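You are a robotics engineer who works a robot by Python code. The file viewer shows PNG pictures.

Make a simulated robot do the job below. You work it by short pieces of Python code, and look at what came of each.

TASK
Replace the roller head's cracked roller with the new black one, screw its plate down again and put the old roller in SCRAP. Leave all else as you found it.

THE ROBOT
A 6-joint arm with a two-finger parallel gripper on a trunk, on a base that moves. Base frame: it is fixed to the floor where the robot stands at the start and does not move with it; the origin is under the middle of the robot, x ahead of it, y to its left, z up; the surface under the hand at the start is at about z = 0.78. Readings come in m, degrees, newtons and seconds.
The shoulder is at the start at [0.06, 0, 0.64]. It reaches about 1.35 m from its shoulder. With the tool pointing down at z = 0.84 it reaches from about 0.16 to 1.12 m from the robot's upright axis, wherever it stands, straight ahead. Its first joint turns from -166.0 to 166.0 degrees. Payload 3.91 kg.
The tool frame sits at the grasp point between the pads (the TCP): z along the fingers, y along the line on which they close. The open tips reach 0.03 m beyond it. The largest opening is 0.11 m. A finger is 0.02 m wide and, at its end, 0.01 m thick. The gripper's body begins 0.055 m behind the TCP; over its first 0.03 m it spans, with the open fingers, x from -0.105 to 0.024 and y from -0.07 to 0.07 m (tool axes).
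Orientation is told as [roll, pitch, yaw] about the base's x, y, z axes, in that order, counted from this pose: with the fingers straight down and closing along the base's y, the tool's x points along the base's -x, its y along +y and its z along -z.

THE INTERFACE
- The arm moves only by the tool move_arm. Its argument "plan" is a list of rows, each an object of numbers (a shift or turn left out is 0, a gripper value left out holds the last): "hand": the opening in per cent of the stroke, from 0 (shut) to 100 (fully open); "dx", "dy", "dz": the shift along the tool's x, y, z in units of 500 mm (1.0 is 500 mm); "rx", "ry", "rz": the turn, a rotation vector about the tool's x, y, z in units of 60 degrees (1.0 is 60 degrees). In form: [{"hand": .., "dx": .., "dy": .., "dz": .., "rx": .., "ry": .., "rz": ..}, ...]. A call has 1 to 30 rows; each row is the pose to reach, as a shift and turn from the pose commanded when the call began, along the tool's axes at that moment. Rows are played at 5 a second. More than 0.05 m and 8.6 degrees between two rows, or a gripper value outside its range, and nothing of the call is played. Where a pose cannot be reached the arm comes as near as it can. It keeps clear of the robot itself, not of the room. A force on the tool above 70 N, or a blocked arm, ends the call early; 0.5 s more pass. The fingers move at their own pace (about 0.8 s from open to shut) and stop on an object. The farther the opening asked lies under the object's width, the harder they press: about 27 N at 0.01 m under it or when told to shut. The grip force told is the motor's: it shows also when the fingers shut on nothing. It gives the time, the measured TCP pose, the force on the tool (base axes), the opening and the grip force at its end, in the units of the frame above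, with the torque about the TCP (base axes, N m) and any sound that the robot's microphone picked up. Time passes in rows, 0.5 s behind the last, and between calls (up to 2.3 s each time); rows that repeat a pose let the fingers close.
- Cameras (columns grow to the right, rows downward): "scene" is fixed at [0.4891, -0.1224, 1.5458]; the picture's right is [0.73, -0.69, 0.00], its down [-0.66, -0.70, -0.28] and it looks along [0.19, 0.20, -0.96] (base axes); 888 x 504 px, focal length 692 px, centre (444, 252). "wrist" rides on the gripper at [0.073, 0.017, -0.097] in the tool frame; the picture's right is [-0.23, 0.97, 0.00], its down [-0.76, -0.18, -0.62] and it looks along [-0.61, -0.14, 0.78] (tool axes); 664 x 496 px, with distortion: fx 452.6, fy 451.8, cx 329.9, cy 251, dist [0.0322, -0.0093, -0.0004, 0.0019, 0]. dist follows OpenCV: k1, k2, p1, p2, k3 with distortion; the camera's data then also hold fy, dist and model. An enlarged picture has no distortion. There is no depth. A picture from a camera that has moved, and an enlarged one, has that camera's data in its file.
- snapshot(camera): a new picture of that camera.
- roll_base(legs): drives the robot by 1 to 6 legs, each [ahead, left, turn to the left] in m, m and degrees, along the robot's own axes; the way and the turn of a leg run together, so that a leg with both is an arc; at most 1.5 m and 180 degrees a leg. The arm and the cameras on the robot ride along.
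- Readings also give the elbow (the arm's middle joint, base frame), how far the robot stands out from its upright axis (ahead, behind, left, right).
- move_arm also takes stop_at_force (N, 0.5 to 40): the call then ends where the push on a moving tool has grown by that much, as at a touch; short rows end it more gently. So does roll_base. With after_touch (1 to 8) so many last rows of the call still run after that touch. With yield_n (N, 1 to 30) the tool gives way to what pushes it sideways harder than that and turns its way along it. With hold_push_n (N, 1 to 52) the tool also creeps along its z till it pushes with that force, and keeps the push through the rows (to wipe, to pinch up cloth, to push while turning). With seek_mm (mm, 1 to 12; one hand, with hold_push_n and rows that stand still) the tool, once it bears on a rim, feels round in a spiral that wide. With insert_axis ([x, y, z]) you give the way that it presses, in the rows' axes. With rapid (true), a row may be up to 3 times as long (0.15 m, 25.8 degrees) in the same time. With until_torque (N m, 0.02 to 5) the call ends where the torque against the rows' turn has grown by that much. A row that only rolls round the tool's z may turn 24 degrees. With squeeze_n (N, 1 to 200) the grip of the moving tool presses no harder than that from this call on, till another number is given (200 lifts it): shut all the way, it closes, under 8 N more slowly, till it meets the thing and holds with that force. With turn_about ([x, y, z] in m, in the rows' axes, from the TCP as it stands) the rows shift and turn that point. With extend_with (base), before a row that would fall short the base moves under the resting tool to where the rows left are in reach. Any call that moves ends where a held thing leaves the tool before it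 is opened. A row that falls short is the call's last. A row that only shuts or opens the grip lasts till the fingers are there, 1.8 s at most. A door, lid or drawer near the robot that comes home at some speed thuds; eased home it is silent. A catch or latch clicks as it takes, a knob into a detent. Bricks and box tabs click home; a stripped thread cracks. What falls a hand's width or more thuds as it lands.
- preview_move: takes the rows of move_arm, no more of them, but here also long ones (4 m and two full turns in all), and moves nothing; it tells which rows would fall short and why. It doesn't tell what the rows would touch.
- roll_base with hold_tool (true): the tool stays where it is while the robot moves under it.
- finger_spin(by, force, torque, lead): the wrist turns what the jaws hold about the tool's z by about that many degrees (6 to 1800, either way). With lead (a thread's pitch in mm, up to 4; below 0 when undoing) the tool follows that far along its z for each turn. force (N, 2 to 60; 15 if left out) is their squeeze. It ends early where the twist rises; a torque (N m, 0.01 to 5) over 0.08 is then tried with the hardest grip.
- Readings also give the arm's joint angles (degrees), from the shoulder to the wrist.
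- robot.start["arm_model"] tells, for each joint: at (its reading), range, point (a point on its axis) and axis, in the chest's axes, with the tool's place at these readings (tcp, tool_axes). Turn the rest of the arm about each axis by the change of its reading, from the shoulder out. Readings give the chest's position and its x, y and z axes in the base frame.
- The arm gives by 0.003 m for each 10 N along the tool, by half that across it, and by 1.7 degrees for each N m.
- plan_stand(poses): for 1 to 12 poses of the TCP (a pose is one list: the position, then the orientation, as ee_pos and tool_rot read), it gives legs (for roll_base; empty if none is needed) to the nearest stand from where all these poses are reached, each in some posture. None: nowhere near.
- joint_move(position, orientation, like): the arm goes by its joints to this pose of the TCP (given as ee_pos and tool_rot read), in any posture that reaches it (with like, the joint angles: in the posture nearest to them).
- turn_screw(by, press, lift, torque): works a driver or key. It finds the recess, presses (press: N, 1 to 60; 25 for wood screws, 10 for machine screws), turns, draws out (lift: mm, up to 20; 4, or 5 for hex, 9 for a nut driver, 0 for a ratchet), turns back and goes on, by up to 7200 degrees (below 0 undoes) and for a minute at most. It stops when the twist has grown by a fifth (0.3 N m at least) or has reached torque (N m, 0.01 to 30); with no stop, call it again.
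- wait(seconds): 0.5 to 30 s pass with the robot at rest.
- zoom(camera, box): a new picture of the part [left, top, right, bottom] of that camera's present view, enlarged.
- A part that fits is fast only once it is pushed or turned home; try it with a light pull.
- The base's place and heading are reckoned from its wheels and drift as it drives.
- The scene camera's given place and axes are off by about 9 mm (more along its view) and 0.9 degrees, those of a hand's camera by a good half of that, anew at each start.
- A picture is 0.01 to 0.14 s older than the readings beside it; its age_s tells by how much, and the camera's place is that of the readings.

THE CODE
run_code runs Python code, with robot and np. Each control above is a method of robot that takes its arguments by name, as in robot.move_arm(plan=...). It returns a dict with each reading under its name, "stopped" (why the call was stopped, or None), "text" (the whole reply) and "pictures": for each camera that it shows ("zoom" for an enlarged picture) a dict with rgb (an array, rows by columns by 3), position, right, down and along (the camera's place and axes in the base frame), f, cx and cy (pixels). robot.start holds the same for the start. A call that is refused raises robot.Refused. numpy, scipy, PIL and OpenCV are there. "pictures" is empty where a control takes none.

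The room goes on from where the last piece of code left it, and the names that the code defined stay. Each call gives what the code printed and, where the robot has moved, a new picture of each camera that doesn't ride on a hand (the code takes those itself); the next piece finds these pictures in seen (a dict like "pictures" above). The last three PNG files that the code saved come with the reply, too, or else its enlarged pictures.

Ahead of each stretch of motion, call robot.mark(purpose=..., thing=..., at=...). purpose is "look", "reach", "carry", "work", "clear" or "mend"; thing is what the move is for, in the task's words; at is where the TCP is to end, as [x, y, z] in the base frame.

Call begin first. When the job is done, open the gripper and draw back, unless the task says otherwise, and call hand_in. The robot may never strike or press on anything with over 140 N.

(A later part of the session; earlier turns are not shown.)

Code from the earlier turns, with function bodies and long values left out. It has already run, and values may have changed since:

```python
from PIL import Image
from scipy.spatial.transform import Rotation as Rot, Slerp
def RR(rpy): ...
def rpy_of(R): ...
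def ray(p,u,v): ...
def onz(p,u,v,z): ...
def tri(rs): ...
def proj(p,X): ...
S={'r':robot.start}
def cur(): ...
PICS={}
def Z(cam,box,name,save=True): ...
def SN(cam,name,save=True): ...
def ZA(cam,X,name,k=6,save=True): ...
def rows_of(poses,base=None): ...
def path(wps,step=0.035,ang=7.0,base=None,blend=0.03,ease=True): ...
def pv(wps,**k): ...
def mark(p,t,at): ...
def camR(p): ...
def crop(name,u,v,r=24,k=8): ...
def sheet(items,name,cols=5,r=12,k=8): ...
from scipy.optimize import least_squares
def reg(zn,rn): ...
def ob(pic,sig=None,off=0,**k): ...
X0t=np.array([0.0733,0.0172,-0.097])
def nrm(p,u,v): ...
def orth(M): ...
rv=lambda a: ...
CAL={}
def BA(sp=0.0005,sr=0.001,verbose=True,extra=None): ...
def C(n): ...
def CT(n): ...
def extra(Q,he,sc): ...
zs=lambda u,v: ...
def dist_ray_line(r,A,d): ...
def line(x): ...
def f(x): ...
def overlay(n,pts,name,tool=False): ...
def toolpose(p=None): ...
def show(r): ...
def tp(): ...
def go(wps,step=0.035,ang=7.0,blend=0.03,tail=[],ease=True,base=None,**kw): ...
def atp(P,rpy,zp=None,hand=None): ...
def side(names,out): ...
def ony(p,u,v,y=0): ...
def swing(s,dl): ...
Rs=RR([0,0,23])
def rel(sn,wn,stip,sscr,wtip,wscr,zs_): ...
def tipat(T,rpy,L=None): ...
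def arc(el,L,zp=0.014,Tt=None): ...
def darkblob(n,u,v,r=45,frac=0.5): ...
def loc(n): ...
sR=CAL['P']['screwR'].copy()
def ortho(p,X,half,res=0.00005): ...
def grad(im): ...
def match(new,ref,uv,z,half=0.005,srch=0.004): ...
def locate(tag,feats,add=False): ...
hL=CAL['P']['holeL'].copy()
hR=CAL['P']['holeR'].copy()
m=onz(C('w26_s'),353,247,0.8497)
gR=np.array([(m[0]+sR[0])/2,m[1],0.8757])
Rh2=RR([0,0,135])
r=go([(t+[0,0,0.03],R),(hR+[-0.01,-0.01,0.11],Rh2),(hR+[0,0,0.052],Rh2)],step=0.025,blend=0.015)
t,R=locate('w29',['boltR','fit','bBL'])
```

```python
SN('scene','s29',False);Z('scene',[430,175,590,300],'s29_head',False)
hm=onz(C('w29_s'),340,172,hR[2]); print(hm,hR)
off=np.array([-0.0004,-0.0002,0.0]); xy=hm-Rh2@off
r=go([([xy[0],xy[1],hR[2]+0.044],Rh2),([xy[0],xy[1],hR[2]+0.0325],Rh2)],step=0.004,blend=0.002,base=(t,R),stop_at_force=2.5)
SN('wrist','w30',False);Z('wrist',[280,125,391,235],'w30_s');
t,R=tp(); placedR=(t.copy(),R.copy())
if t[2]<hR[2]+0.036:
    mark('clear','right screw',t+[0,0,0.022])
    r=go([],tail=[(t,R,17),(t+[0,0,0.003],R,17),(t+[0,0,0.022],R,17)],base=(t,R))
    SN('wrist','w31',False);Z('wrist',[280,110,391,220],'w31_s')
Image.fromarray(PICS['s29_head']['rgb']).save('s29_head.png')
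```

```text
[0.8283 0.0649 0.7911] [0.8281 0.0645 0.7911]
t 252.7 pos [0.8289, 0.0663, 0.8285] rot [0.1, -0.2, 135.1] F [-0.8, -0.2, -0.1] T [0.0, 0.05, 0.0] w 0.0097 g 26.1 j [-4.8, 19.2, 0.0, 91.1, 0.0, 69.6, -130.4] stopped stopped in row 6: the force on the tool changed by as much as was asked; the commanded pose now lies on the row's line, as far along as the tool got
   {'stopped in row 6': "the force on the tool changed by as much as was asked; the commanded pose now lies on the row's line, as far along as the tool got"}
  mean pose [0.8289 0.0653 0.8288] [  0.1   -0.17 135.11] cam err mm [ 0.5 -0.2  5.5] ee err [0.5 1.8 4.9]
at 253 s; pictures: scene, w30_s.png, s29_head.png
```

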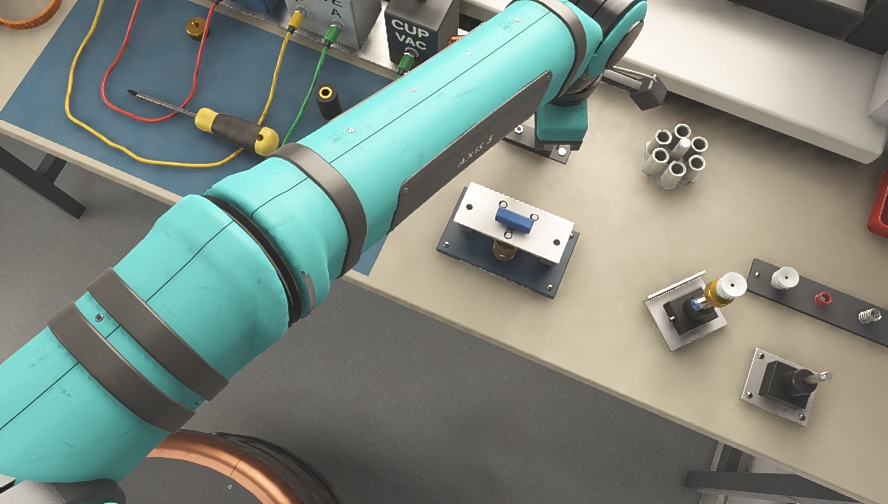

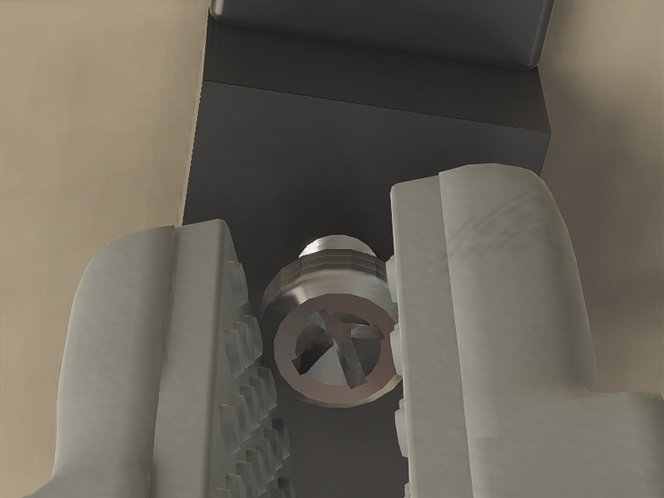

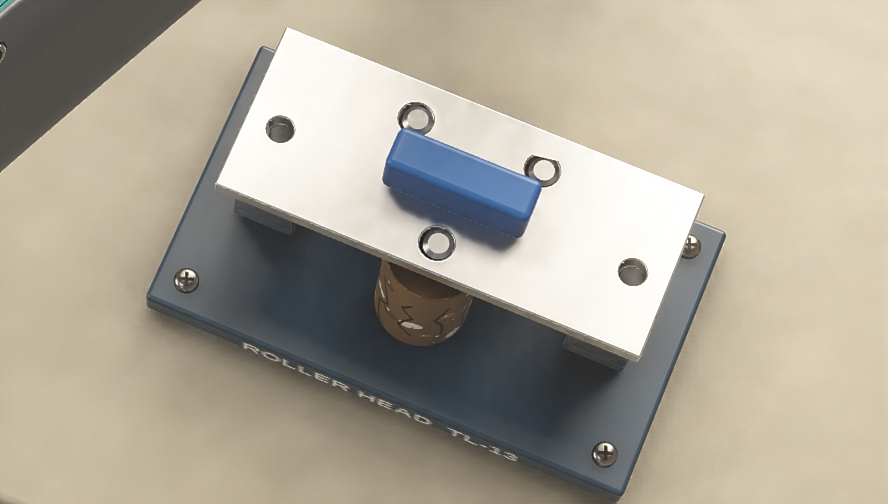

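```python
r=go([([t[0]-0.0004,t[1]-0.0001,hR[2]+0.0328],R)],step=0.003,base=(t,R),stop_at_force=3.5)
SN('wrist','w30',False);Z('wrist',[280,125,391,235],'w30_s');
t,R=tp(); placedR=(t.copy(),R.copy())
if t[2]<hR[2]+0.0355:
    mark('clear','right screw',t+[0,0,0.022])
    r=go([],tail=[(t,R,17),(t+[0,0,0.003],R,17),(t+[0,0,0.022],R,17)],base=(t,R))
    SN('wrist','w31',False);Z('wrist',[280,110,391,220],'w31_s')
for a in [(280.5,129),(633,272)]: print(onz(C('s29_head'),*a,0.8438))
for z in (0.858,0.860,0.862,0.864):
    print(z,[onz(C('s1_head'),*a,z) for a in [(406,128),(544,181),(531,213),(391,161)]]); print('  ',[onz(C('w12_head'),*a,z) for a in [(380,212),(219,249),(206,204),(372,163)]])
print([onz(C('w29'),*a,0.789) for a in [(628,228)]])
```

```text
t 254.2 pos [0.8286, 0.0631, 0.8261] rot [0.0, -0.2, 135.1] F [0.2, 0.6, 1.1] T [0.0, -0.01, 0.0] w 0.0097 g 26.3 j [-4.8, 19.1, 0.0, 91.4, 0.0, 69.3, -130.4] stopped stopped in row 3: the force on the tool changed by as much as was asked; the commanded pose now lies on the row's line, as far along as the tool got
   {'stopped in row 3': "the force on the tool changed by as much as was asked; the commanded pose now lies on the row's line, as far along as the tool got"}
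  mean pose [0.8279 0.0638 0.8259] [  0.04  -0.17 135.08] cam err mm [-1.3 -0.8  1.8] ee err [ 0.1 -2.1  2.2]
t 255.5 pos [0.829, 0.065, 0.8472] rot [0.1, -0.2, 135.1] F [-0.2, 0.0, -0.5] T [-0.02, 0.0, -0.04] w 0.0186 g 0.0 j [-4.8, 18.6, 0.0, 89.9, 0.0, 71.3, -130.3] stopped None
  mean pose [0.8284 0.0651 0.8472] [  0.06  -0.15 135.14] cam err mm [-0.   1.5 -0.6] ee err [ 1.1  1.2 -0.7]
[0.6918 0.0511 0.8438]
[ 0.7317 -0.041   0.8438]
0.858 [array([0.7118, 0.0255, 0.858 ]), array([ 0.7277, -0.0095,  0.858 ]), array([ 0.719 , -0.0133,  0.858 ]), array([0.7025, 0.0216, 0.858 ])]
   [array([0.7117, 0.0258, 0.858 ]), array([ 0.7277, -0.0111,  0.858 ]), array([ 0.7175, -0.0146,  0.858 ]), array([0.7011, 0.0226, 0.858 ])]
0.86 [array([0.7112, 0.0251, 0.86  ]), array([ 0.727 , -0.0098,  0.86  ]), array([ 0.7184, -0.0136,  0.86  ]), array([0.7019, 0.0212, 0.86  ])]
   [array([0.7111, 0.0259, 0.86  ]), array([ 0.7269, -0.0108,  0.86  ]), array([ 0.7168, -0.0142,  0.86  ]), array([0.7005, 0.0226, 0.86  ])]
0.862 [array([0.7105, 0.0246, 0.862 ]), array([ 0.7263, -0.0101,  0.862 ]), array([ 0.7177, -0.0139,  0.862 ]), array([0.7013, 0.0208, 0.862 ])]
   [array([0.7104, 0.0259, 0.862 ]), array([ 0.7261, -0.0104,  0.862 ]), array([ 0.7161, -0.0139,  0.862 ]), array([0.6999, 0.0227, 0.862 ])]
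0.864 [array([0.7099, 0.0242, 0.864 ]), array([ 0.7256, -0.0104,  0.864 ]), array([ 0.717 , -0.0142,  0.864 ]), array([0.7007, 0.0204, 0.864 ])]
   [array([0.7097, 0.026 , 0.864 ]), array([ 0.7253, -0.0101,  0.864 ]), array([ 0.7153, -0.0135,  0.864 ]), array([0.6993, 0.0228, 0.864 ])]
[array([0.7178, 0.029 , 0.789 ])]
at 256 s; pictures: scene, w30_s.png, w31_s.png
```

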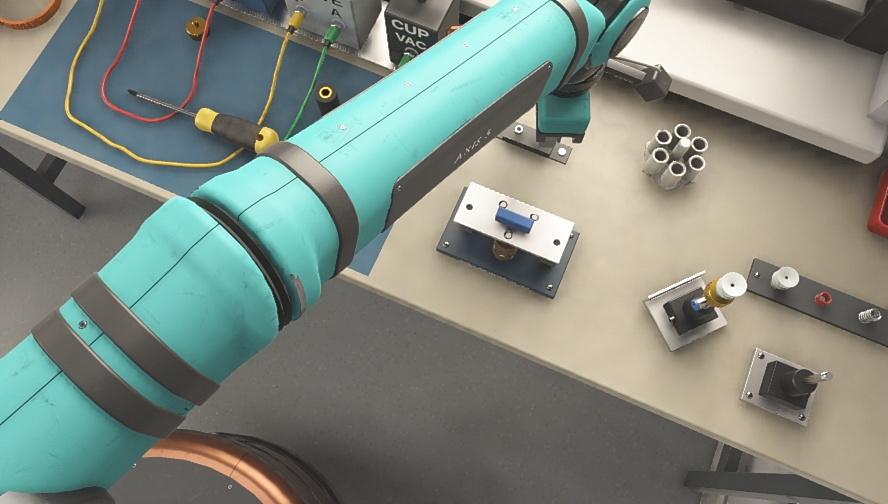

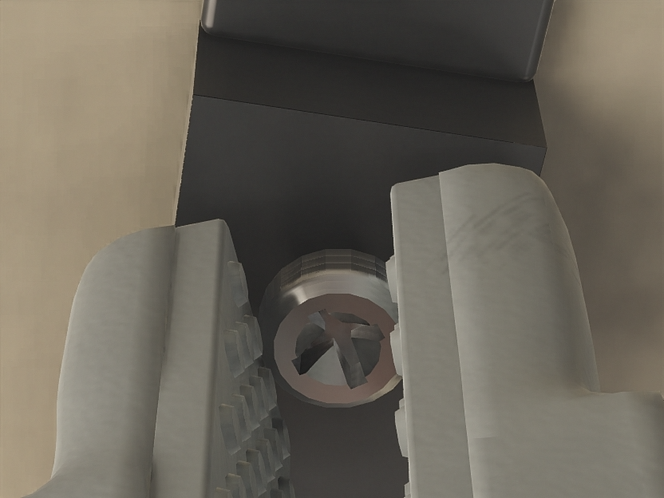

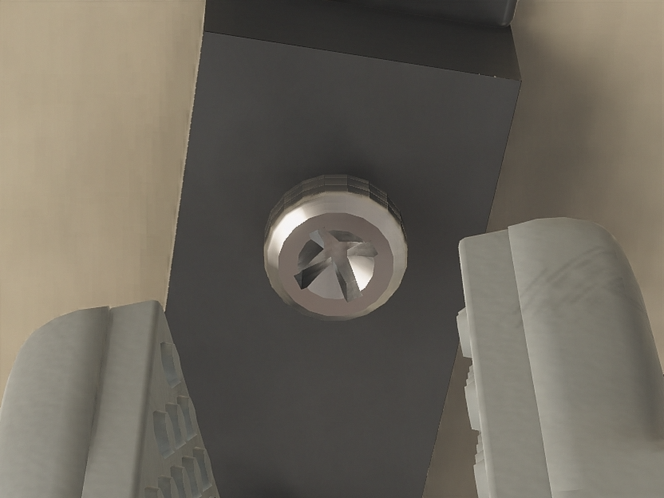

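```python
t,R=tp(); YP=113.45; Rp=RR([0,0,YP])
hc=np.array([0.7126,0.0054,0.880])
mark('reach','plate',hc)
r=go([(t+[0,0,0.06],RR([0,0,130]),25),(hc+[0,0,0.045],Rp),(hc+[0,0,0.022],Rp)],step=0.03,blend=0.02)
SN('wrist','w32');Z('wrist',[230,90,450,255],'w32_h');SN('scene','s32',False);t,R=locate('w32',['bFR','bBL','boltR','boltL'])
```

```text
t 257.8 pos [0.7125, 0.0052, 0.9023] rot [-0.1, -0.2, 113.3] F [0.7, 0.6, -0.1] T [0.05, -0.02, 0.0] w 0.0274 g 0.1 j [-0.3, 6.3, 0.0, 100.4, 0.2, 73.1, -113.1] stopped None
  mean pose [0.7117 0.0047 0.9025] [ -0.12  -0.24 113.3 ] cam err mm [-1.7 -1.3  0.7] ee err [-0.1 -0.2  0.3]
  poor bBL 0.19
  located [0.7125 0.0031 0.903 ] [ -0.14  -0.23 113.25] shift mm [ 1.5 -1.   0.4] [('boltR', 0.89, [0.2, -1.5]), ('boltL', 0.86, [-0.4, 1.5])]
at 258 s; pictures: scene, w32.png, w32_h.png
```

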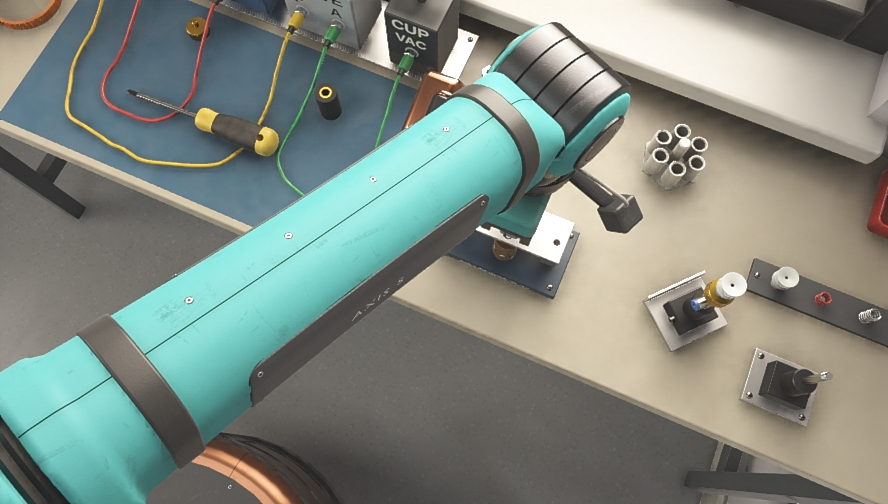

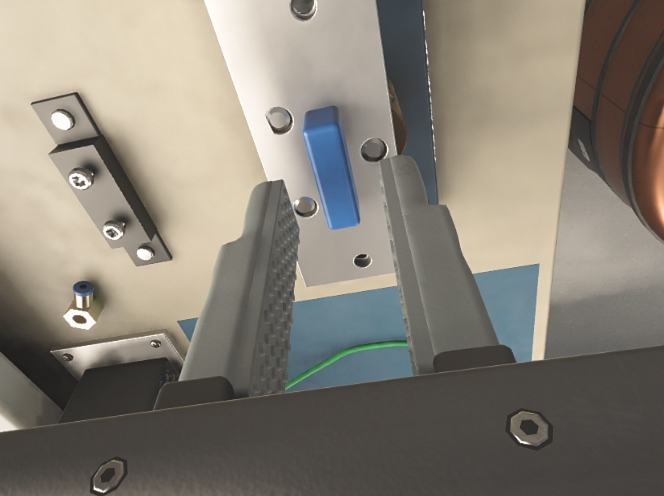

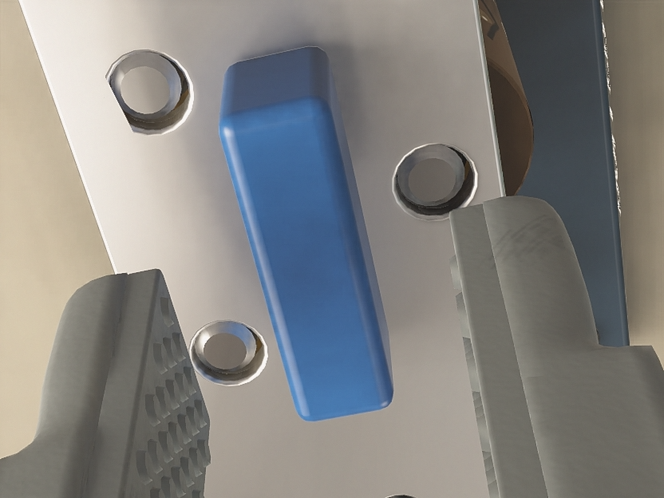

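```python
def locman(tag,got,sig=0.0006):
    w=PICS[tag]; key=tuple(w['position']); t1,R1=toolpose(w); t2,R2=w['tcp']; m0=np.r_[((t2+R2@X0t)-w['position'])/2,Rot.from_matrix(R2@R1.T).as_rotvec()/2]
    def f(x):
        CAL['V'][key]=x; out=[]
        for pn,n,uv in got: out+=list((proj(C(pn),CAL['P'][n] if isinstance(n,str) else n)-uv)/PICS[pn]['f']/sig)
        return np.r_[out,(x-m0)[:3]/0.0006,(x-m0)[3:]/0.001]
    s=least_squares(f,m0,x_scale=0.001); f(s.x); t,R=loc(tag); print('  located',t,rpy_of(R).round(2),s.fun.round(1)); return t,R
t,R=locman('w32',[('w32_h','pinBR',(145,88)),('w32_h','pinF',(434,179)),('w32_h','pinBL',(226,351))])
cs=np.array([onz(C('w32_h'),*a,0.861) for a in [(219,122),(326,101),(396,404),(300,424)]]);print(cs,cs.mean(0))
d_=(cs[2]+cs[3]-cs[0]-cs[1]);print(np.degrees(np.arctan2(d_[1],d_[0])))
print('base of handle',[onz(C('w32_h'),*a,0.8438) for a in [(225,63),(326,44)]])
print('holes',[onz(C('w32_h'),*a,0.8438) for a in [(150,92),(435,182),(229.5,353)]])
```

```text
located [0.7125 0.0042 0.9019] [ -0.13  -0.22 113.26] [ 1.6  0.3  0.1 -0.7 -2.1  0.1  1.1 -0.8 -1.  -0.3 -0.3 -0.6]
[[ 0.7261 -0.0101  0.861 ]
 [ 0.7159 -0.0143  0.861 ]
 [ 0.7005  0.0206  0.861 ]
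 [ 0.711   0.0256  0.861 ]] [0.7134 0.0054 0.861 ]
113.38960297570907
base of handle [array([ 0.7262, -0.0095,  0.8438]), array([ 0.7155, -0.0137,  0.8438])]
holes [array([ 0.734 , -0.0046,  0.8438]), array([0.6996, 0.0001, 0.8438]), array([0.7198, 0.0284, 0.8438])]
at 258 s; pictures: none, as the robot has not moved
```

```python
hc=np.array([0.7131,0.0060,0.8795])
r=go([(hc,Rp)],step=0.008,base=(t,R),tail=[(hc,Rp,0)]*3)
SN('wrist','w33',False);Z('wrist',[200,90,480,300],'w33_h');gripP=tp();gripPcmd=S['cmd']
mark('carry','plate',[0.8151,-0.0276,0.82])
r=go([(hc+[0,0,0.012],Rp)],step=0.004,base=S['cmd'],stop_at_force=10)
SN('wrist','w34');
```

```text
t 259.9 pos [0.7134, 0.0058, 0.8806] rot [0.2, 0.3, 113.7] F [0.2, 1.2, -0.4] T [0.0, -0.02, 0.03] w 0.0111 g 27.9 j [-0.6, 6.9, 0.0, 102.0, -0.4, 71.0, -113.0] stopped None
   {'mean force': [0.13, 0.73, 0.36]}
  mean pose [0.7131 0.0062 0.8808] [  0.27   0.28 113.72] cam err mm [-0.2  0.6  1.6] ee err [ 0.3 -0.2  1.1]
t 261.4 pos [0.7138, 0.0059, 0.8933] rot [0.5, 0.2, 113.8] F [0.3, 0.4, -0.8] T [0.02, 0.0, -0.04] w 0.0111 g 27.1 j [-0.6, 6.7, 0.0, 101.0, -0.4, 72.3, -113.0] stopped None
  mean pose [0.7136 0.0062 0.8932] [  0.41   0.22 113.72] cam err mm [0.2 0.5 1.7] ee err [ 0.7 -0.1  1.8]
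at 261 s; pictures: scene, w33_h.png, w34.png
```

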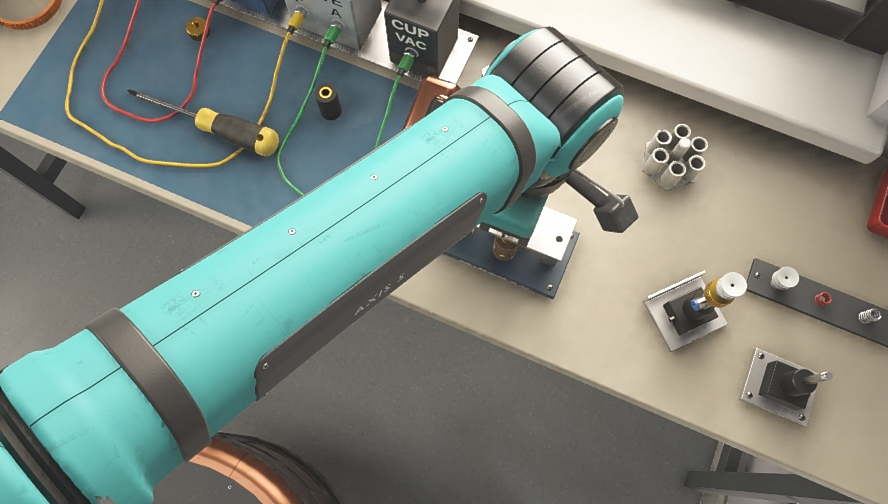

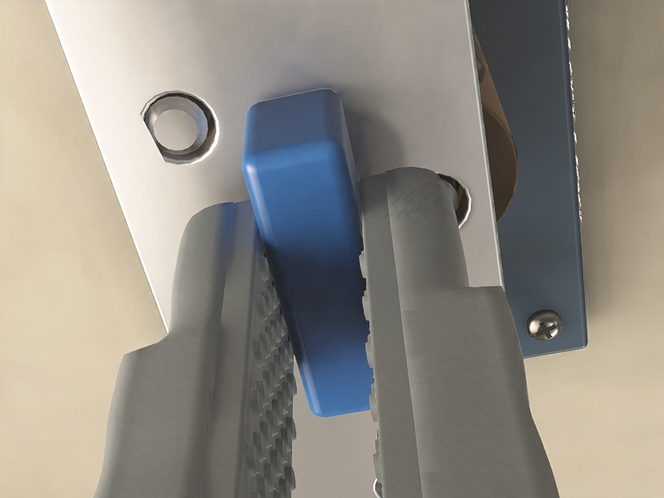

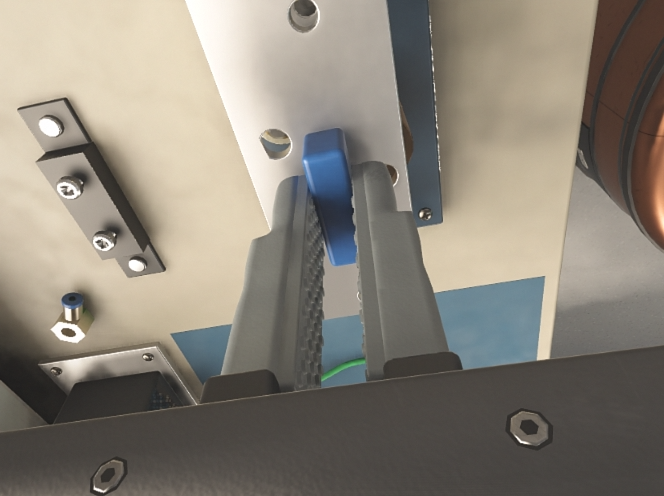

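```python
Z('wrist',[200,0,480,210],'w34_h',False);SN('scene','s34',False);Z('scene',[480,195,628,279],'s34_h',False)
hovP=locate('w34',['bFL','boltR','boltL'])
pp=np.array([0.8151,-0.0276,0.821])
r=go([(hc+[0.002,0,0.03],Rp),([pp[0],pp[1],0.905],Rp),(pp+[0,0,0.010],Rp)],step=0.03,blend=0.015)
SN('wrist','w35')
r=go([(pp+[0,0,-0.004],Rp)],step=0.003,stop_at_force=3)
SN('wrist','w36');
```

```text
located [0.7134 0.0047 0.8932] [  0.41   0.23 113.72] shift mm [ 0.3 -1.8  0. ] [('bFL', 0.69, [0.2, -0.5]), ('boltR', 0.89, [0.5, -0.7]), ('boltL', 0.85, [-0.6, 1.1])]
t 263.4 pos [0.8139, -0.0271, 0.8296] rot [-0.1, 0.1, 113.2] F [0.1, -0.1, -0.8] T [0.01, -0.02, 0.01] w 0.0111 g 27.1 j [2.1, 17.6, 0.0, 93.3, 0.0, 68.8, -115.4] stopped None
  mean pose [ 0.8145 -0.0272  0.83  ] [ -0.13   0.08 113.26] cam err mm [ 0.   0.2 -0.5] ee err [-1.2  0.5 -1.4]
t 265.2 pos [0.8152, -0.0281, 0.8202] rot [-0.1, 0.1, 113.2] F [-0.6, 1.2, -1.4] T [-0.02, -0.02, -0.03] w 0.0111 g 27.0 j [2.1, 18.0, 0.0, 93.8, 0.0, 67.9, -115.4] stopped stopped in row 6: the force on the tool changed by as much as was asked; the commanded pose now lies on the row's line, as far along as the tool got
   {'stopped in row 6': "the force on the tool changed by as much as was asked; the commanded pose now lies on the row's line, as far along as the tool got"}
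  mean pose [ 0.8161 -0.0279  0.8204] [ -0.09   0.09 113.21] cam err mm [ 1.9 -0.   3.6] ee err [ 0.1 -0.5  3.2]
at 265 s; pictures: scene, w35.png, w36.png
```

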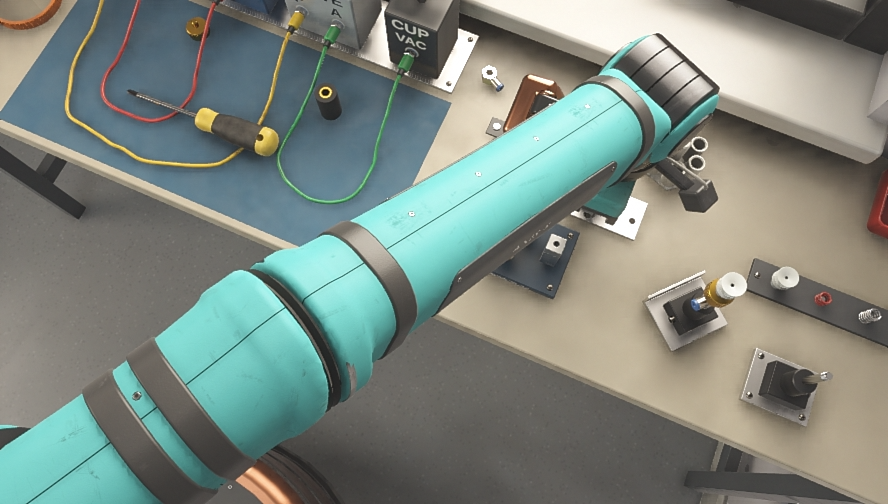

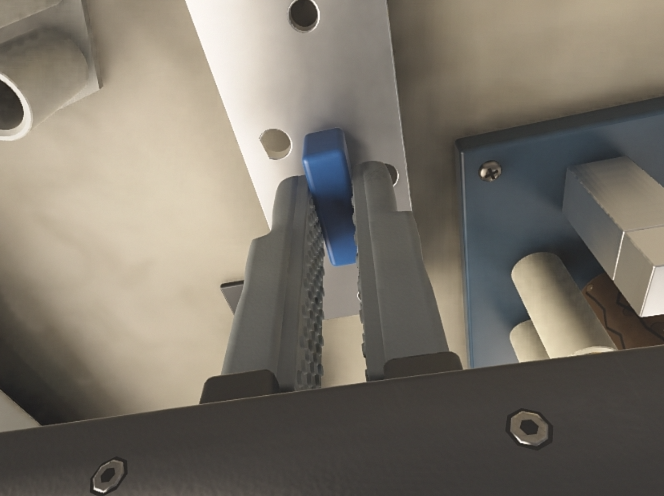

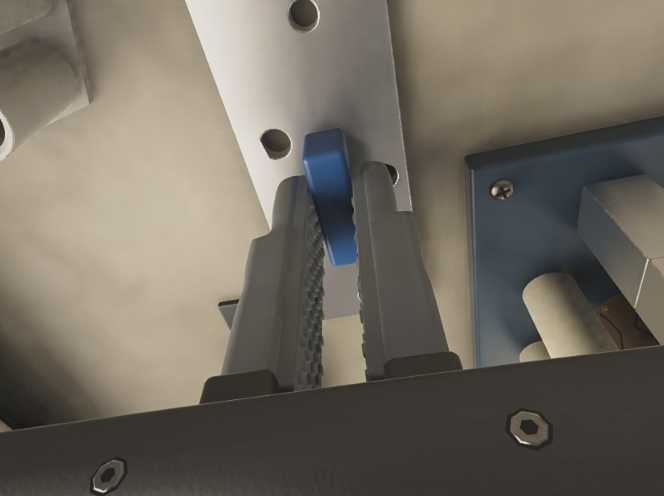

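```python
t,R=tp(); placedP=(t.copy(),R.copy()); pF=CAL['P']['pinF'].copy(); Rr=RR([0,0,23.45])
mark('clear','plate',t+[0,0,0.09])
r=go([],tail=[(t,R,24),(t+[0,0,0.003],R,24),(t+[0,0,0.025],R,24)],base=(t,R))
SN('wrist','w37',False)
mark('reach','cracked roller',[pF[0],pF[1],0.842])
r=go([(t+[-0.005,0,0.09],RR([0,0,95]),35),([pF[0],pF[1],0.915],Rr),([pF[0],pF[1],0.892],Rr)],ang=8,blend=0.02)
SN('wrist','w38');Z('wrist',[230,90,450,255],'w38_r');SN('scene','s38',False);t,R=locate('w38',['bFR','bFL','boltR'])
```

```text
t 266.8 pos [0.8153, -0.0278, 0.8444] rot [-0.1, 0.0, 113.8] F [0.8, -0.3, -0.5] T [0.03, 0.01, 0.01] w 0.0265 g 0.0 j [2.2, 17.2, 0.0, 92.2, 0.1, 70.3, -116.0] stopped None
  mean pose [ 0.8148 -0.028   0.8444] [ -0.06  -0.02 113.79] cam err mm [-1.7 -0.2 -1. ] ee err [-0.8  0.1 -1. ]
t 270.1 pos [0.7009, -0.0012, 0.8931] rot [0.3, 0.0, 23.4] F [-0.1, 0.0, -0.7] T [0.02, 0.01, -0.03] w 0.0383 g 0.1 j [0.1, 5.5, 0.0, 102.4, 0.2, 72.0, -23.6] stopped None
  mean pose [ 0.7009 -0.0012  0.8934] [ 0.23  0.01 23.4 ] cam err mm [ 1.1 -0.7  1.6] ee err [ 1.  -0.8  1.1]
  located [ 0.7009 -0.0015  0.893 ] [ 0.2   0.02 23.44] shift mm [ 0.  -0.5 -0.7] [('bFR', 0.88, [1.1, 2.3]), ('bFL', 0.86, [-0.2, -2.5]), ('boltR', 0.88, [-1.9, 0.2])]
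at 270 s; pictures: scene, w38.png, w38_r.png
```

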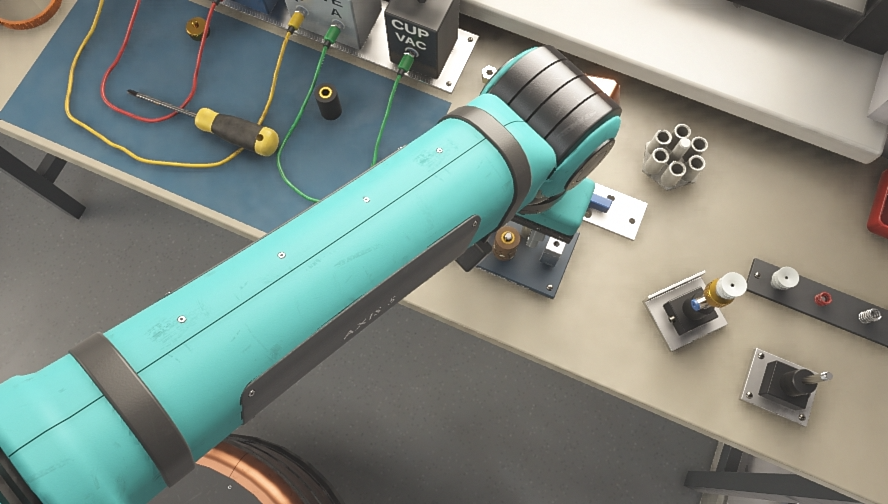

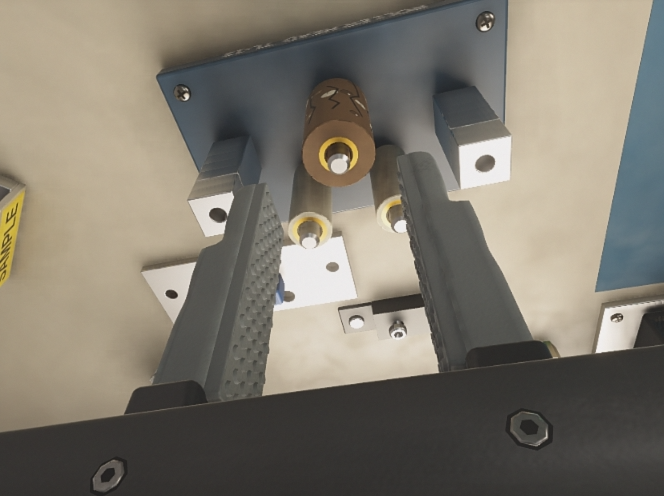

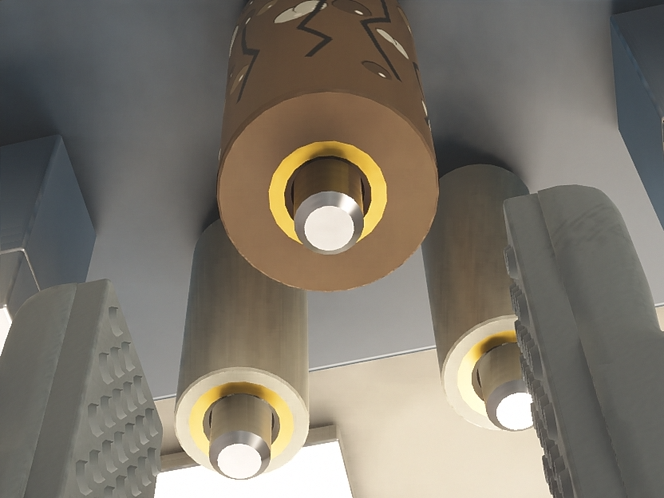

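```python
t,R=locman('w38',[('w38_r','pinF',(329,228)),('w38_r','pinBR',(239,461)),('w38_r','pinBL',(518,411))])
for z in (0.832,0.834,0.836): print(onz(C('w38_r'),328,192,z))
print('dia',np.linalg.norm(onz(C('w38_r'),217,192,.834)-onz(C('w38_r'),439,192,.834)))
for n,(u,v) in dict(postL=(485,163),postR=(218,215)).items():
    Z('wrist',[u-55,v-41,u+56,v+42],'w38_'+n,False); q,st=darkblob('w38_'+n,332,249,r=85,frac=0.6); print(n,q,st,onz(C('w38_'+n),*q,0.8398))
side(['w38_postR','w38_postL'],'sd')
nn=np.array([0.917,0.398,0]);aa=np.array([-0.398,0.917,0])
X,e=tri([ray(C('w2'),429,265),ray(C('w14_bin'),515,487)]);print('wall',X,e,X@nn,X@aa)
X=onz(C('w2_bin'),365,417,0.78);print('bench corner',X,X@nn,X@aa)
X,e=tri([ray(C('w2'),472,265),ray(C('w14_bin'),605,477)]);print('reveal',X,e,X@nn,X@aa)
for q in [(1.0286,-0.2663),(1.1024,-0.2396),(1.1472,-0.3469)]: print(np.r_[q,0]@nn,np.r_[q,0]@aa)
B=0.868*nn-0.692*aa+[0,0,0.835];print(B,np.hypot(*B[:2]))
pv([(B+[0,0,0.06],RR([0,0,-66.5])),(B,RR([0,0,-66.5]))])
```

```text
located [ 0.7006 -0.0013  0.8932] [ 0.25  0.02 23.39] [-0.5 -0.2  0.4 -1.1  0.2  1.2 -0.5 -0.1 -0.3  0.2  0.2 -0.1]
[0.7013 0.     0.832 ]
[ 0.7004 -0.0002  0.834 ]
[ 0.6994 -0.0004  0.836 ]
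dia 0.026577380639742135
postL (np.float64(330.7044914918876), np.float64(249.20973486347447)) [   22    31   123   109 10108] [0.6918 0.0505 0.8398]
postR (np.float64(356.81510088272387), np.float64(256.7859394703657)) [   27     0   143   170 12688] [ 0.7317 -0.0392  0.8398]
wall [ 1.1701 -0.2186  0.7918] [0.0004, 0.0004] 0.9859456471552568 -0.6661455585948858
bench corner [ 1.1915 -0.3973  0.78  ] 0.934496099269066 -0.8385675536153415
reveal [ 1.301  -0.2176  0.7278] [0.028, 0.028] 1.1064530088132554 -0.7173477815368305
0.8372388000000001 -0.6535799
0.9155400000000001 -0.6584684000000001
0.9139162 -0.7746929
[ 1.0714 -0.2891  0.835 ] 1.1096921971357643
would fall short: row 1 (row 1: the arm is stretched; short by 0.004 m and 1.0 degrees; another posture of the arm reaches the last pose; with extend_with the robot looks for a place from which the rows are in reach)
at 270 s; pictures: scene, sd.png
```

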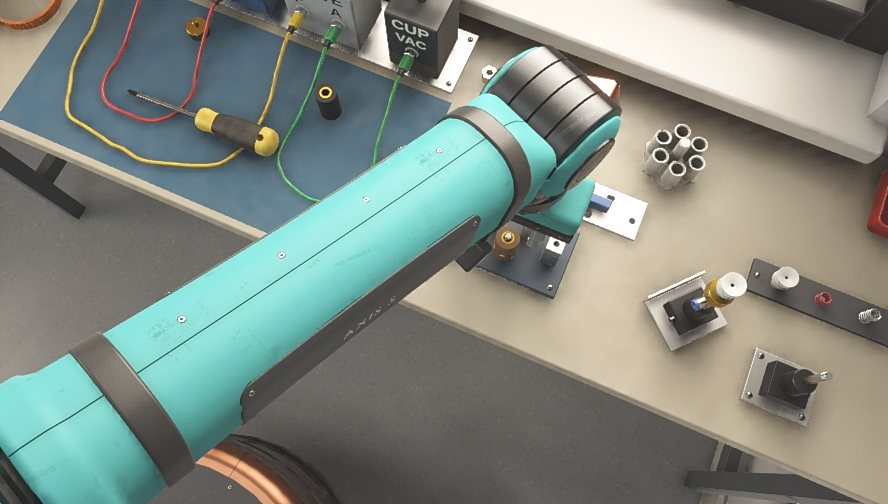

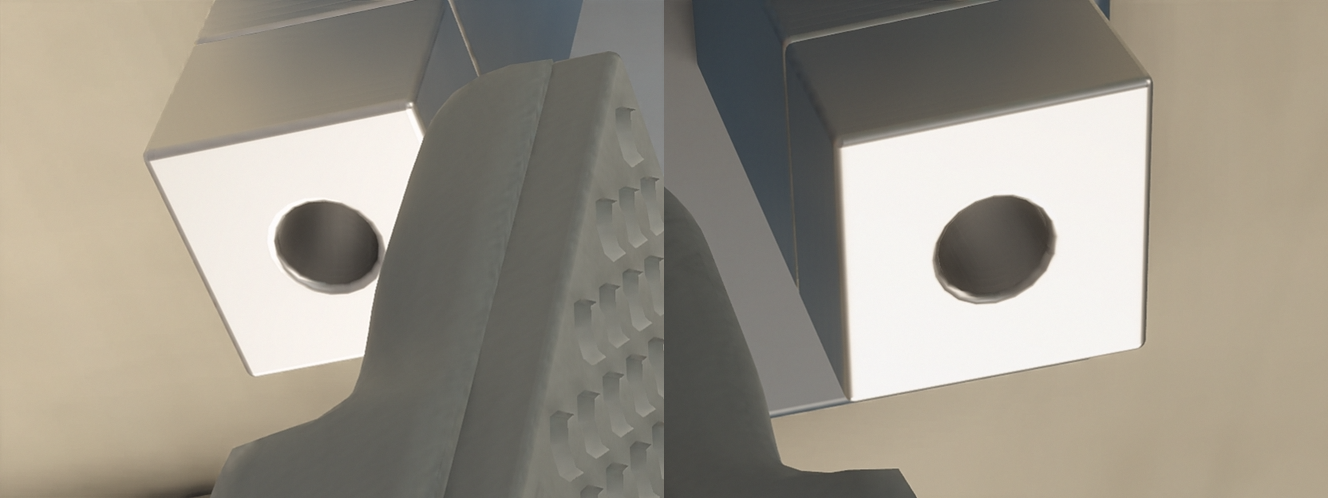

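```python
gr=np.array([pF[0]+0.0001,pF[1],0.842])
r=go([(gr+[0,0,0.03],Rr),(gr,Rr)],step=0.012,blend=0.005,base=(t,R),tail=[(gr,Rr,0)]*3,squeeze_n=20)
SN('wrist','w39',False);Z('wrist',[230,120,450,285],'w39_r');gripOld=tp()
mark('carry','cracked roller to SCRAP',B)
r=go([(gr+[0,0,0.066],Rr)],step=0.006,base=S['cmd'],stop_at_force=12)
SN('wrist','w40');Z('wrist',[230,90,450,255],'w40_r');SN('scene','s40',False);
```

```text
t 272.7 pos [0.6995, -0.0005, 0.8436] rot [-0.2, 0.0, 23.5] F [-2.5, 0.1, 0.3] T [0.02, -0.01, -0.02] w 0.0248 g 18.1 j [-0.1, 6.8, 0.0, 106.4, -0.1, 66.5, -23.4] stopped None
   {'mean force': [-2.44, 0.52, 0.51]}
  mean pose [ 0.7004 -0.0001  0.8433] [-0.21 -0.08 23.49] cam err mm [1.3 0.7 1.1] ee err [-0.5 -0.1  1.6]
t 276.0 pos [0.6999, 0.0011, 0.9084] rot [-0.2, -0.1, 23.5] F [0.5, 0.0, -0.3] T [-0.01, -0.01, -0.03] w 0.0248 g 17.7 j [-0.1, 5.0, 0.0, 101.5, -0.2, 73.2, -23.3] stopped None
  mean pose [0.6996 0.0005 0.9088] [-0.25 -0.1  23.5 ] cam err mm [-0.7  0.3  1.1] ee err [-0.1  1.5  0.4]
at 276 s; pictures: scene, w39_r.png, w40.png, w40_r.png
```

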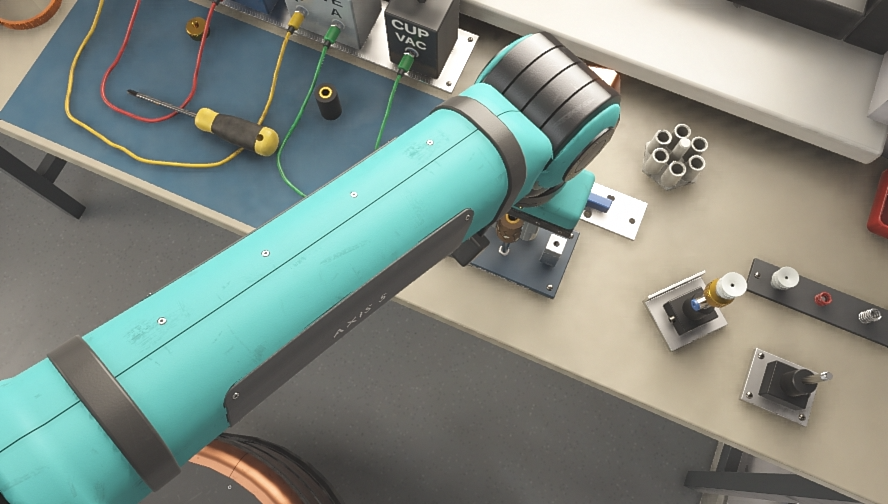

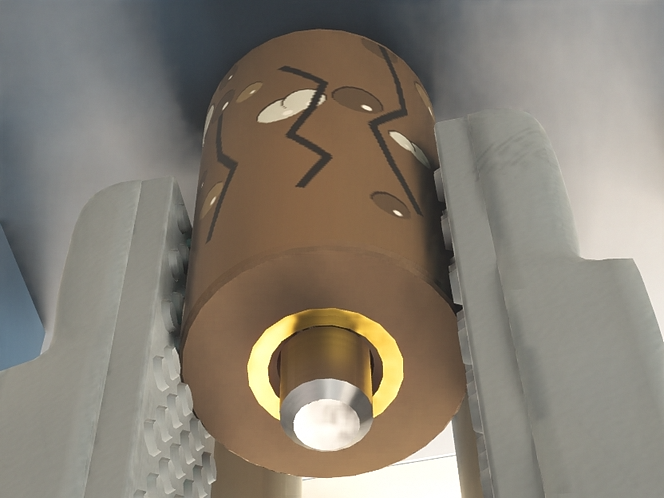

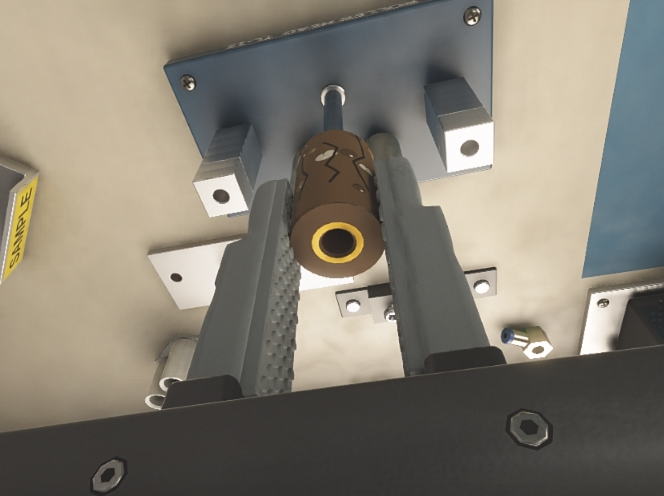

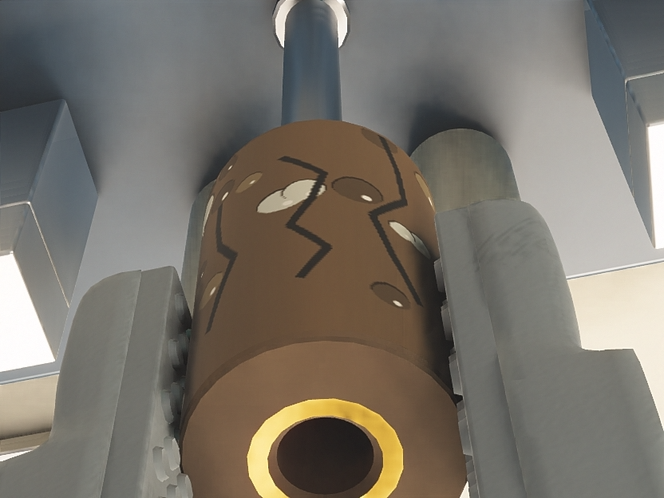

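```python
Z('wrist',[230,120,450,285],'w40_r2',False);Z('wrist',[278,70,389,153],'w40_pin',False);Z('scene',[435,190,583,274],'s40_pin')
CAL['P']['postL']=onz(C('w38_postL'),330.7,249.2,0.8398);CAL['P']['postR']=onz(C('w38_postR'),327,246,0.8398);print(CAL['P']['postL'],CAL['P']['postR'])
ob('w38_postL',postL=(330.7,249.2));ob('w38_postR',postR=(327,246))
hovOld=locate('w40',['postL','postR','bFR','bFL','boltR','boltL'],add=True)
Rb=Rot.from_rotvec(np.radians(-3)*np.array([0.26,0.966,0])).as_matrix()@RR([0,0,-55]);print(rpy_of(Rb),Rb[:,2])
w=[([0.72,-0.01,0.935],Rr),([1.02,-0.255,0.925],Rb),(B+[-0.003,0,0.05],Rb)]
ps=path(w,0.04,7); print(robot.preview_move(plan=rows_of(ps))['text'])
```

```text
[0.6918 0.0505 0.8398] [ 0.7312 -0.0411  0.8398]
  located [0.6991 0.0007 0.9078] [-0.29 -0.14 23.51] shift mm [-0.2  0.8 -1.4] [('postL', 0.99, [1.4, -0.1]), ('postR', 0.81, [1.3, -1.6]), ('bFR', 0.89, [0.1, 2.6]), ('bFL', 0.89, [-2.3, -1.3]), ('boltR', 0.86, [-3.1, -0.1]), ('boltL', 0.88, [0.3, 1.7])]
[  1.9275  -2.3007 -55.0387] [ 0.0506 -0.0136 -0.9986]
every row is in reach
at 276 s; pictures: scene, s40_pin.png
```

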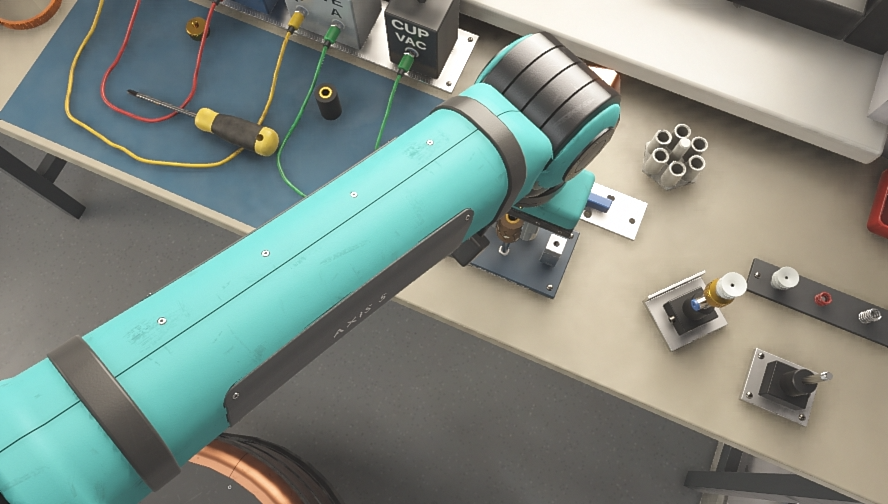

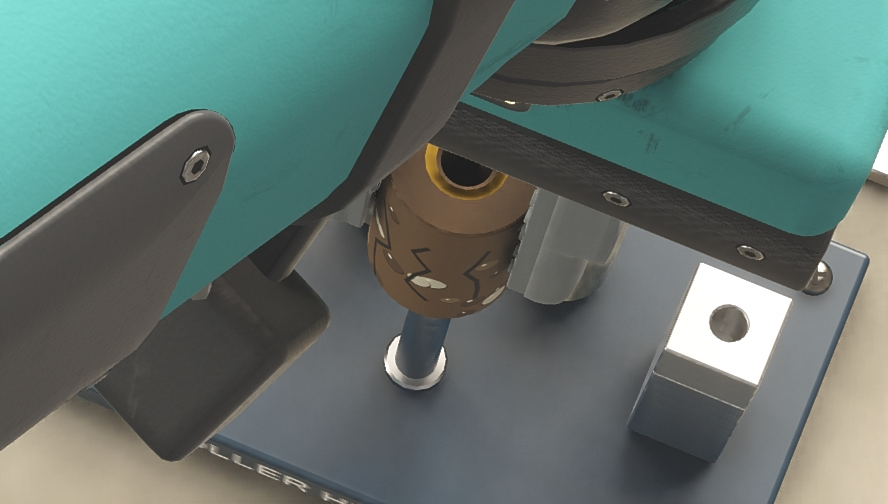

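```python
r=go(w,step=0.04); print(r['elbow'])
SN('wrist','w41');
overlay('w41',[B*[1,1,0]+[0,0,0.782],[1.0286,-0.2663,0.805],[1.1024,-0.2396,0.805],[1.1472,-0.3469,0.805]],'ov')
```

```text
t 280.3 pos [1.0677, -0.2894, 0.8838] rot [1.8, -2.2, -55.4] F [-0.6, 0.2, -0.3] T [0.02, -0.01, -0.01] w 0.0248 g 18.1 j [16.1, 52.7, 0.0, 28.0, 0.1, 96.2, 39.3] stopped None
  mean pose [ 1.0679 -0.2901  0.884 ] [  1.77  -2.16 -55.4 ] cam err mm [-0.4 -1.6 -0.8] ee err [-0.7 -0.3 -1.2]
[0.541, -0.1424, 0.9631]
at 280 s; pictures: scene, w41.png, ov.png
```

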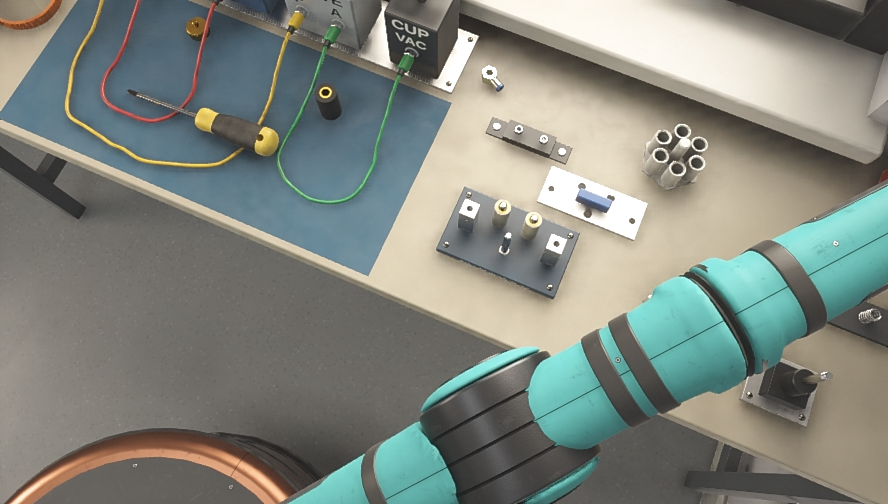

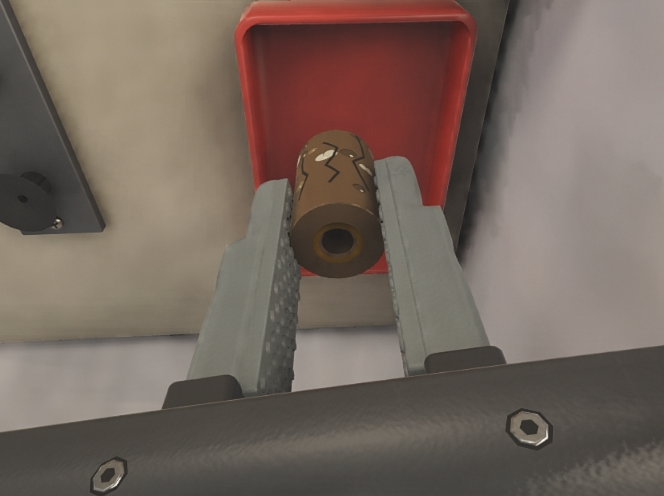

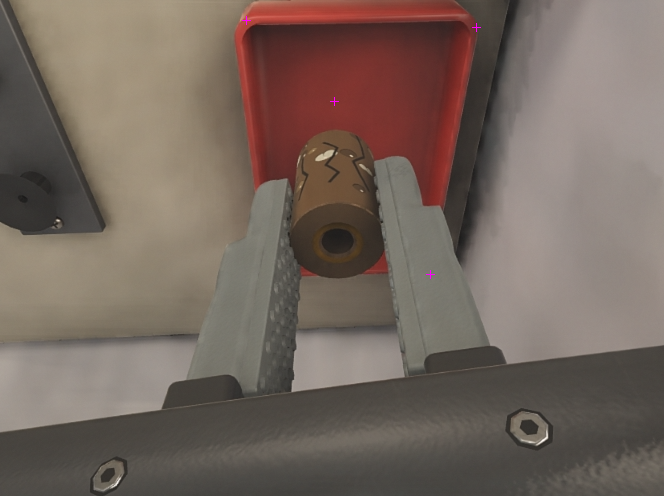

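```python
SN('scene','s41',False);Z('scene',[430,175,590,300],'s41_head',False);Z('scene',[480,110,660,245],'s41_plate',False);Z('scene',[120,70,290,166],'s41_drv',False)
Rb1=Rot.from_rotvec(np.radians(-1)*np.array([0.26,0.966,0])).as_matrix()@RR([0,0,-58]); B1=B+0.006*nn
pv([(B1+[0,0,0.012],Rb1),(B1+[0,0,-0.006],Rb1)])
r=go([(B1+[0,0,0.012],Rb1),(B1+[0,0,-0.006],Rb1)],step=0.004,blend=0.004,stop_at_force=3)
SN('wrist','w42');
```

```text
every row is in reach
t 284.1 pos [1.0766, -0.2858, 0.8342] rot [1.1, -1.0, -57.7] F [0.2, 0.0, -0.4] T [-0.02, 0.02, -0.03] w 0.0248 g 18.1 j [15.8, 53.0, 0.0, 32.7, 0.3, 92.5, 41.9] stopped stopped in row 16: the force on the tool changed by as much as was asked; the commanded pose now lies on the row's line, as far along as the tool got
   {'stopped in row 16': "the force on the tool changed by as much as was asked; the commanded pose now lies on the row's line, as far along as the tool got"}
  mean pose [ 1.0763 -0.2866  0.8336] [  1.08  -0.91 -57.7 ] cam err mm [-0.9 -0.7  4.1] ee err [-0.3  0.9  5.2]
at 284 s; pictures: scene, w42.png
```

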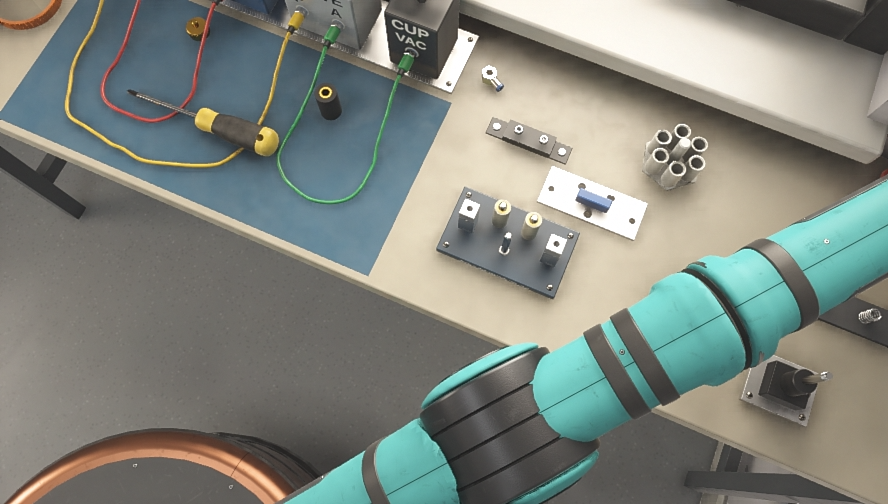

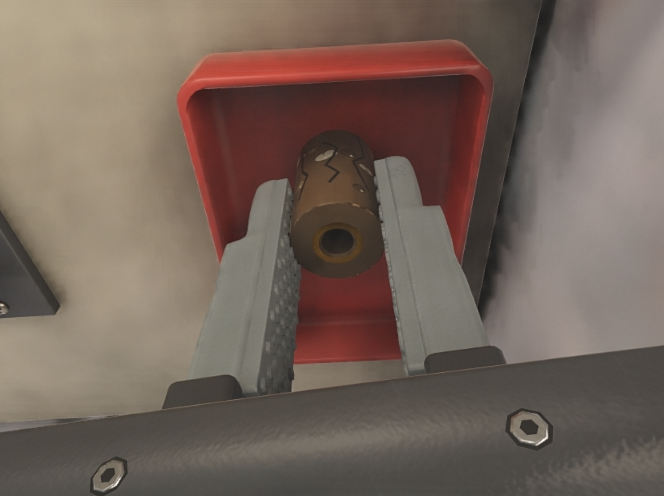

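```python
t,R=tp()
mark('clear','cracked roller',t+[-0.005,0,0.05])
r=go([],tail=[(t,R,33),(t+[0,0,0.002],R,33),(t+[-0.001,0,0.02],R,33),(t+[-0.005,0.001,0.045],Rb,33)],base=(t,R))
SN('wrist','w43')
nr=CAL['P']['roller'].copy(); Rn=RR([0,0,-62])
mark('reach','new black roller',[nr[0],nr[1],0.832])
r=go([([1.0,-0.24,0.955],Rb,38),([0.70,0.16,0.97],Rn),([nr[0],nr[1],0.93],Rn),([nr[0],nr[1],0.88],Rn)],step=0.042,blend=0.04)
SN('wrist','w44');Z('wrist',[230,90,450,255],'w44_r');
```

```text
t 285.8 pos [1.073, -0.2858, 0.8783] rot [1.4, -2.3, -55.1] F [0.4, -1.0, -0.8] T [0.01, 0.0, -0.02] w 0.0369 g 0.1 j [15.7, 53.1, 0.0, 27.8, -0.2, 96.1, 39.3] stopped None
  mean pose [ 1.0727 -0.2864  0.8781] [  1.39  -2.26 -55.15] cam err mm [ 1.2 -1.3 -0.8] ee err [ 1.7 -0.2 -0.3]
t 291.0 pos [0.6712, 0.2733, 0.8819] rot [0.3, 0.1, -62.0] F [0.2, 0.7, -0.3] T [-0.04, -0.01, -0.01] w 0.0416 g 0.1 j [-24.0, 8.3, 0.0, 100.1, 0.1, 71.1, 86.0] stopped None
  mean pose [0.6719 0.2731 0.8821] [  0.34   0.07 -62.  ] cam err mm [-0.7  0.6  2.3] ee err [-2.1  1.   1.9]
at 291 s; pictures: scene, w43.png, w44.png, w44_r.png
```

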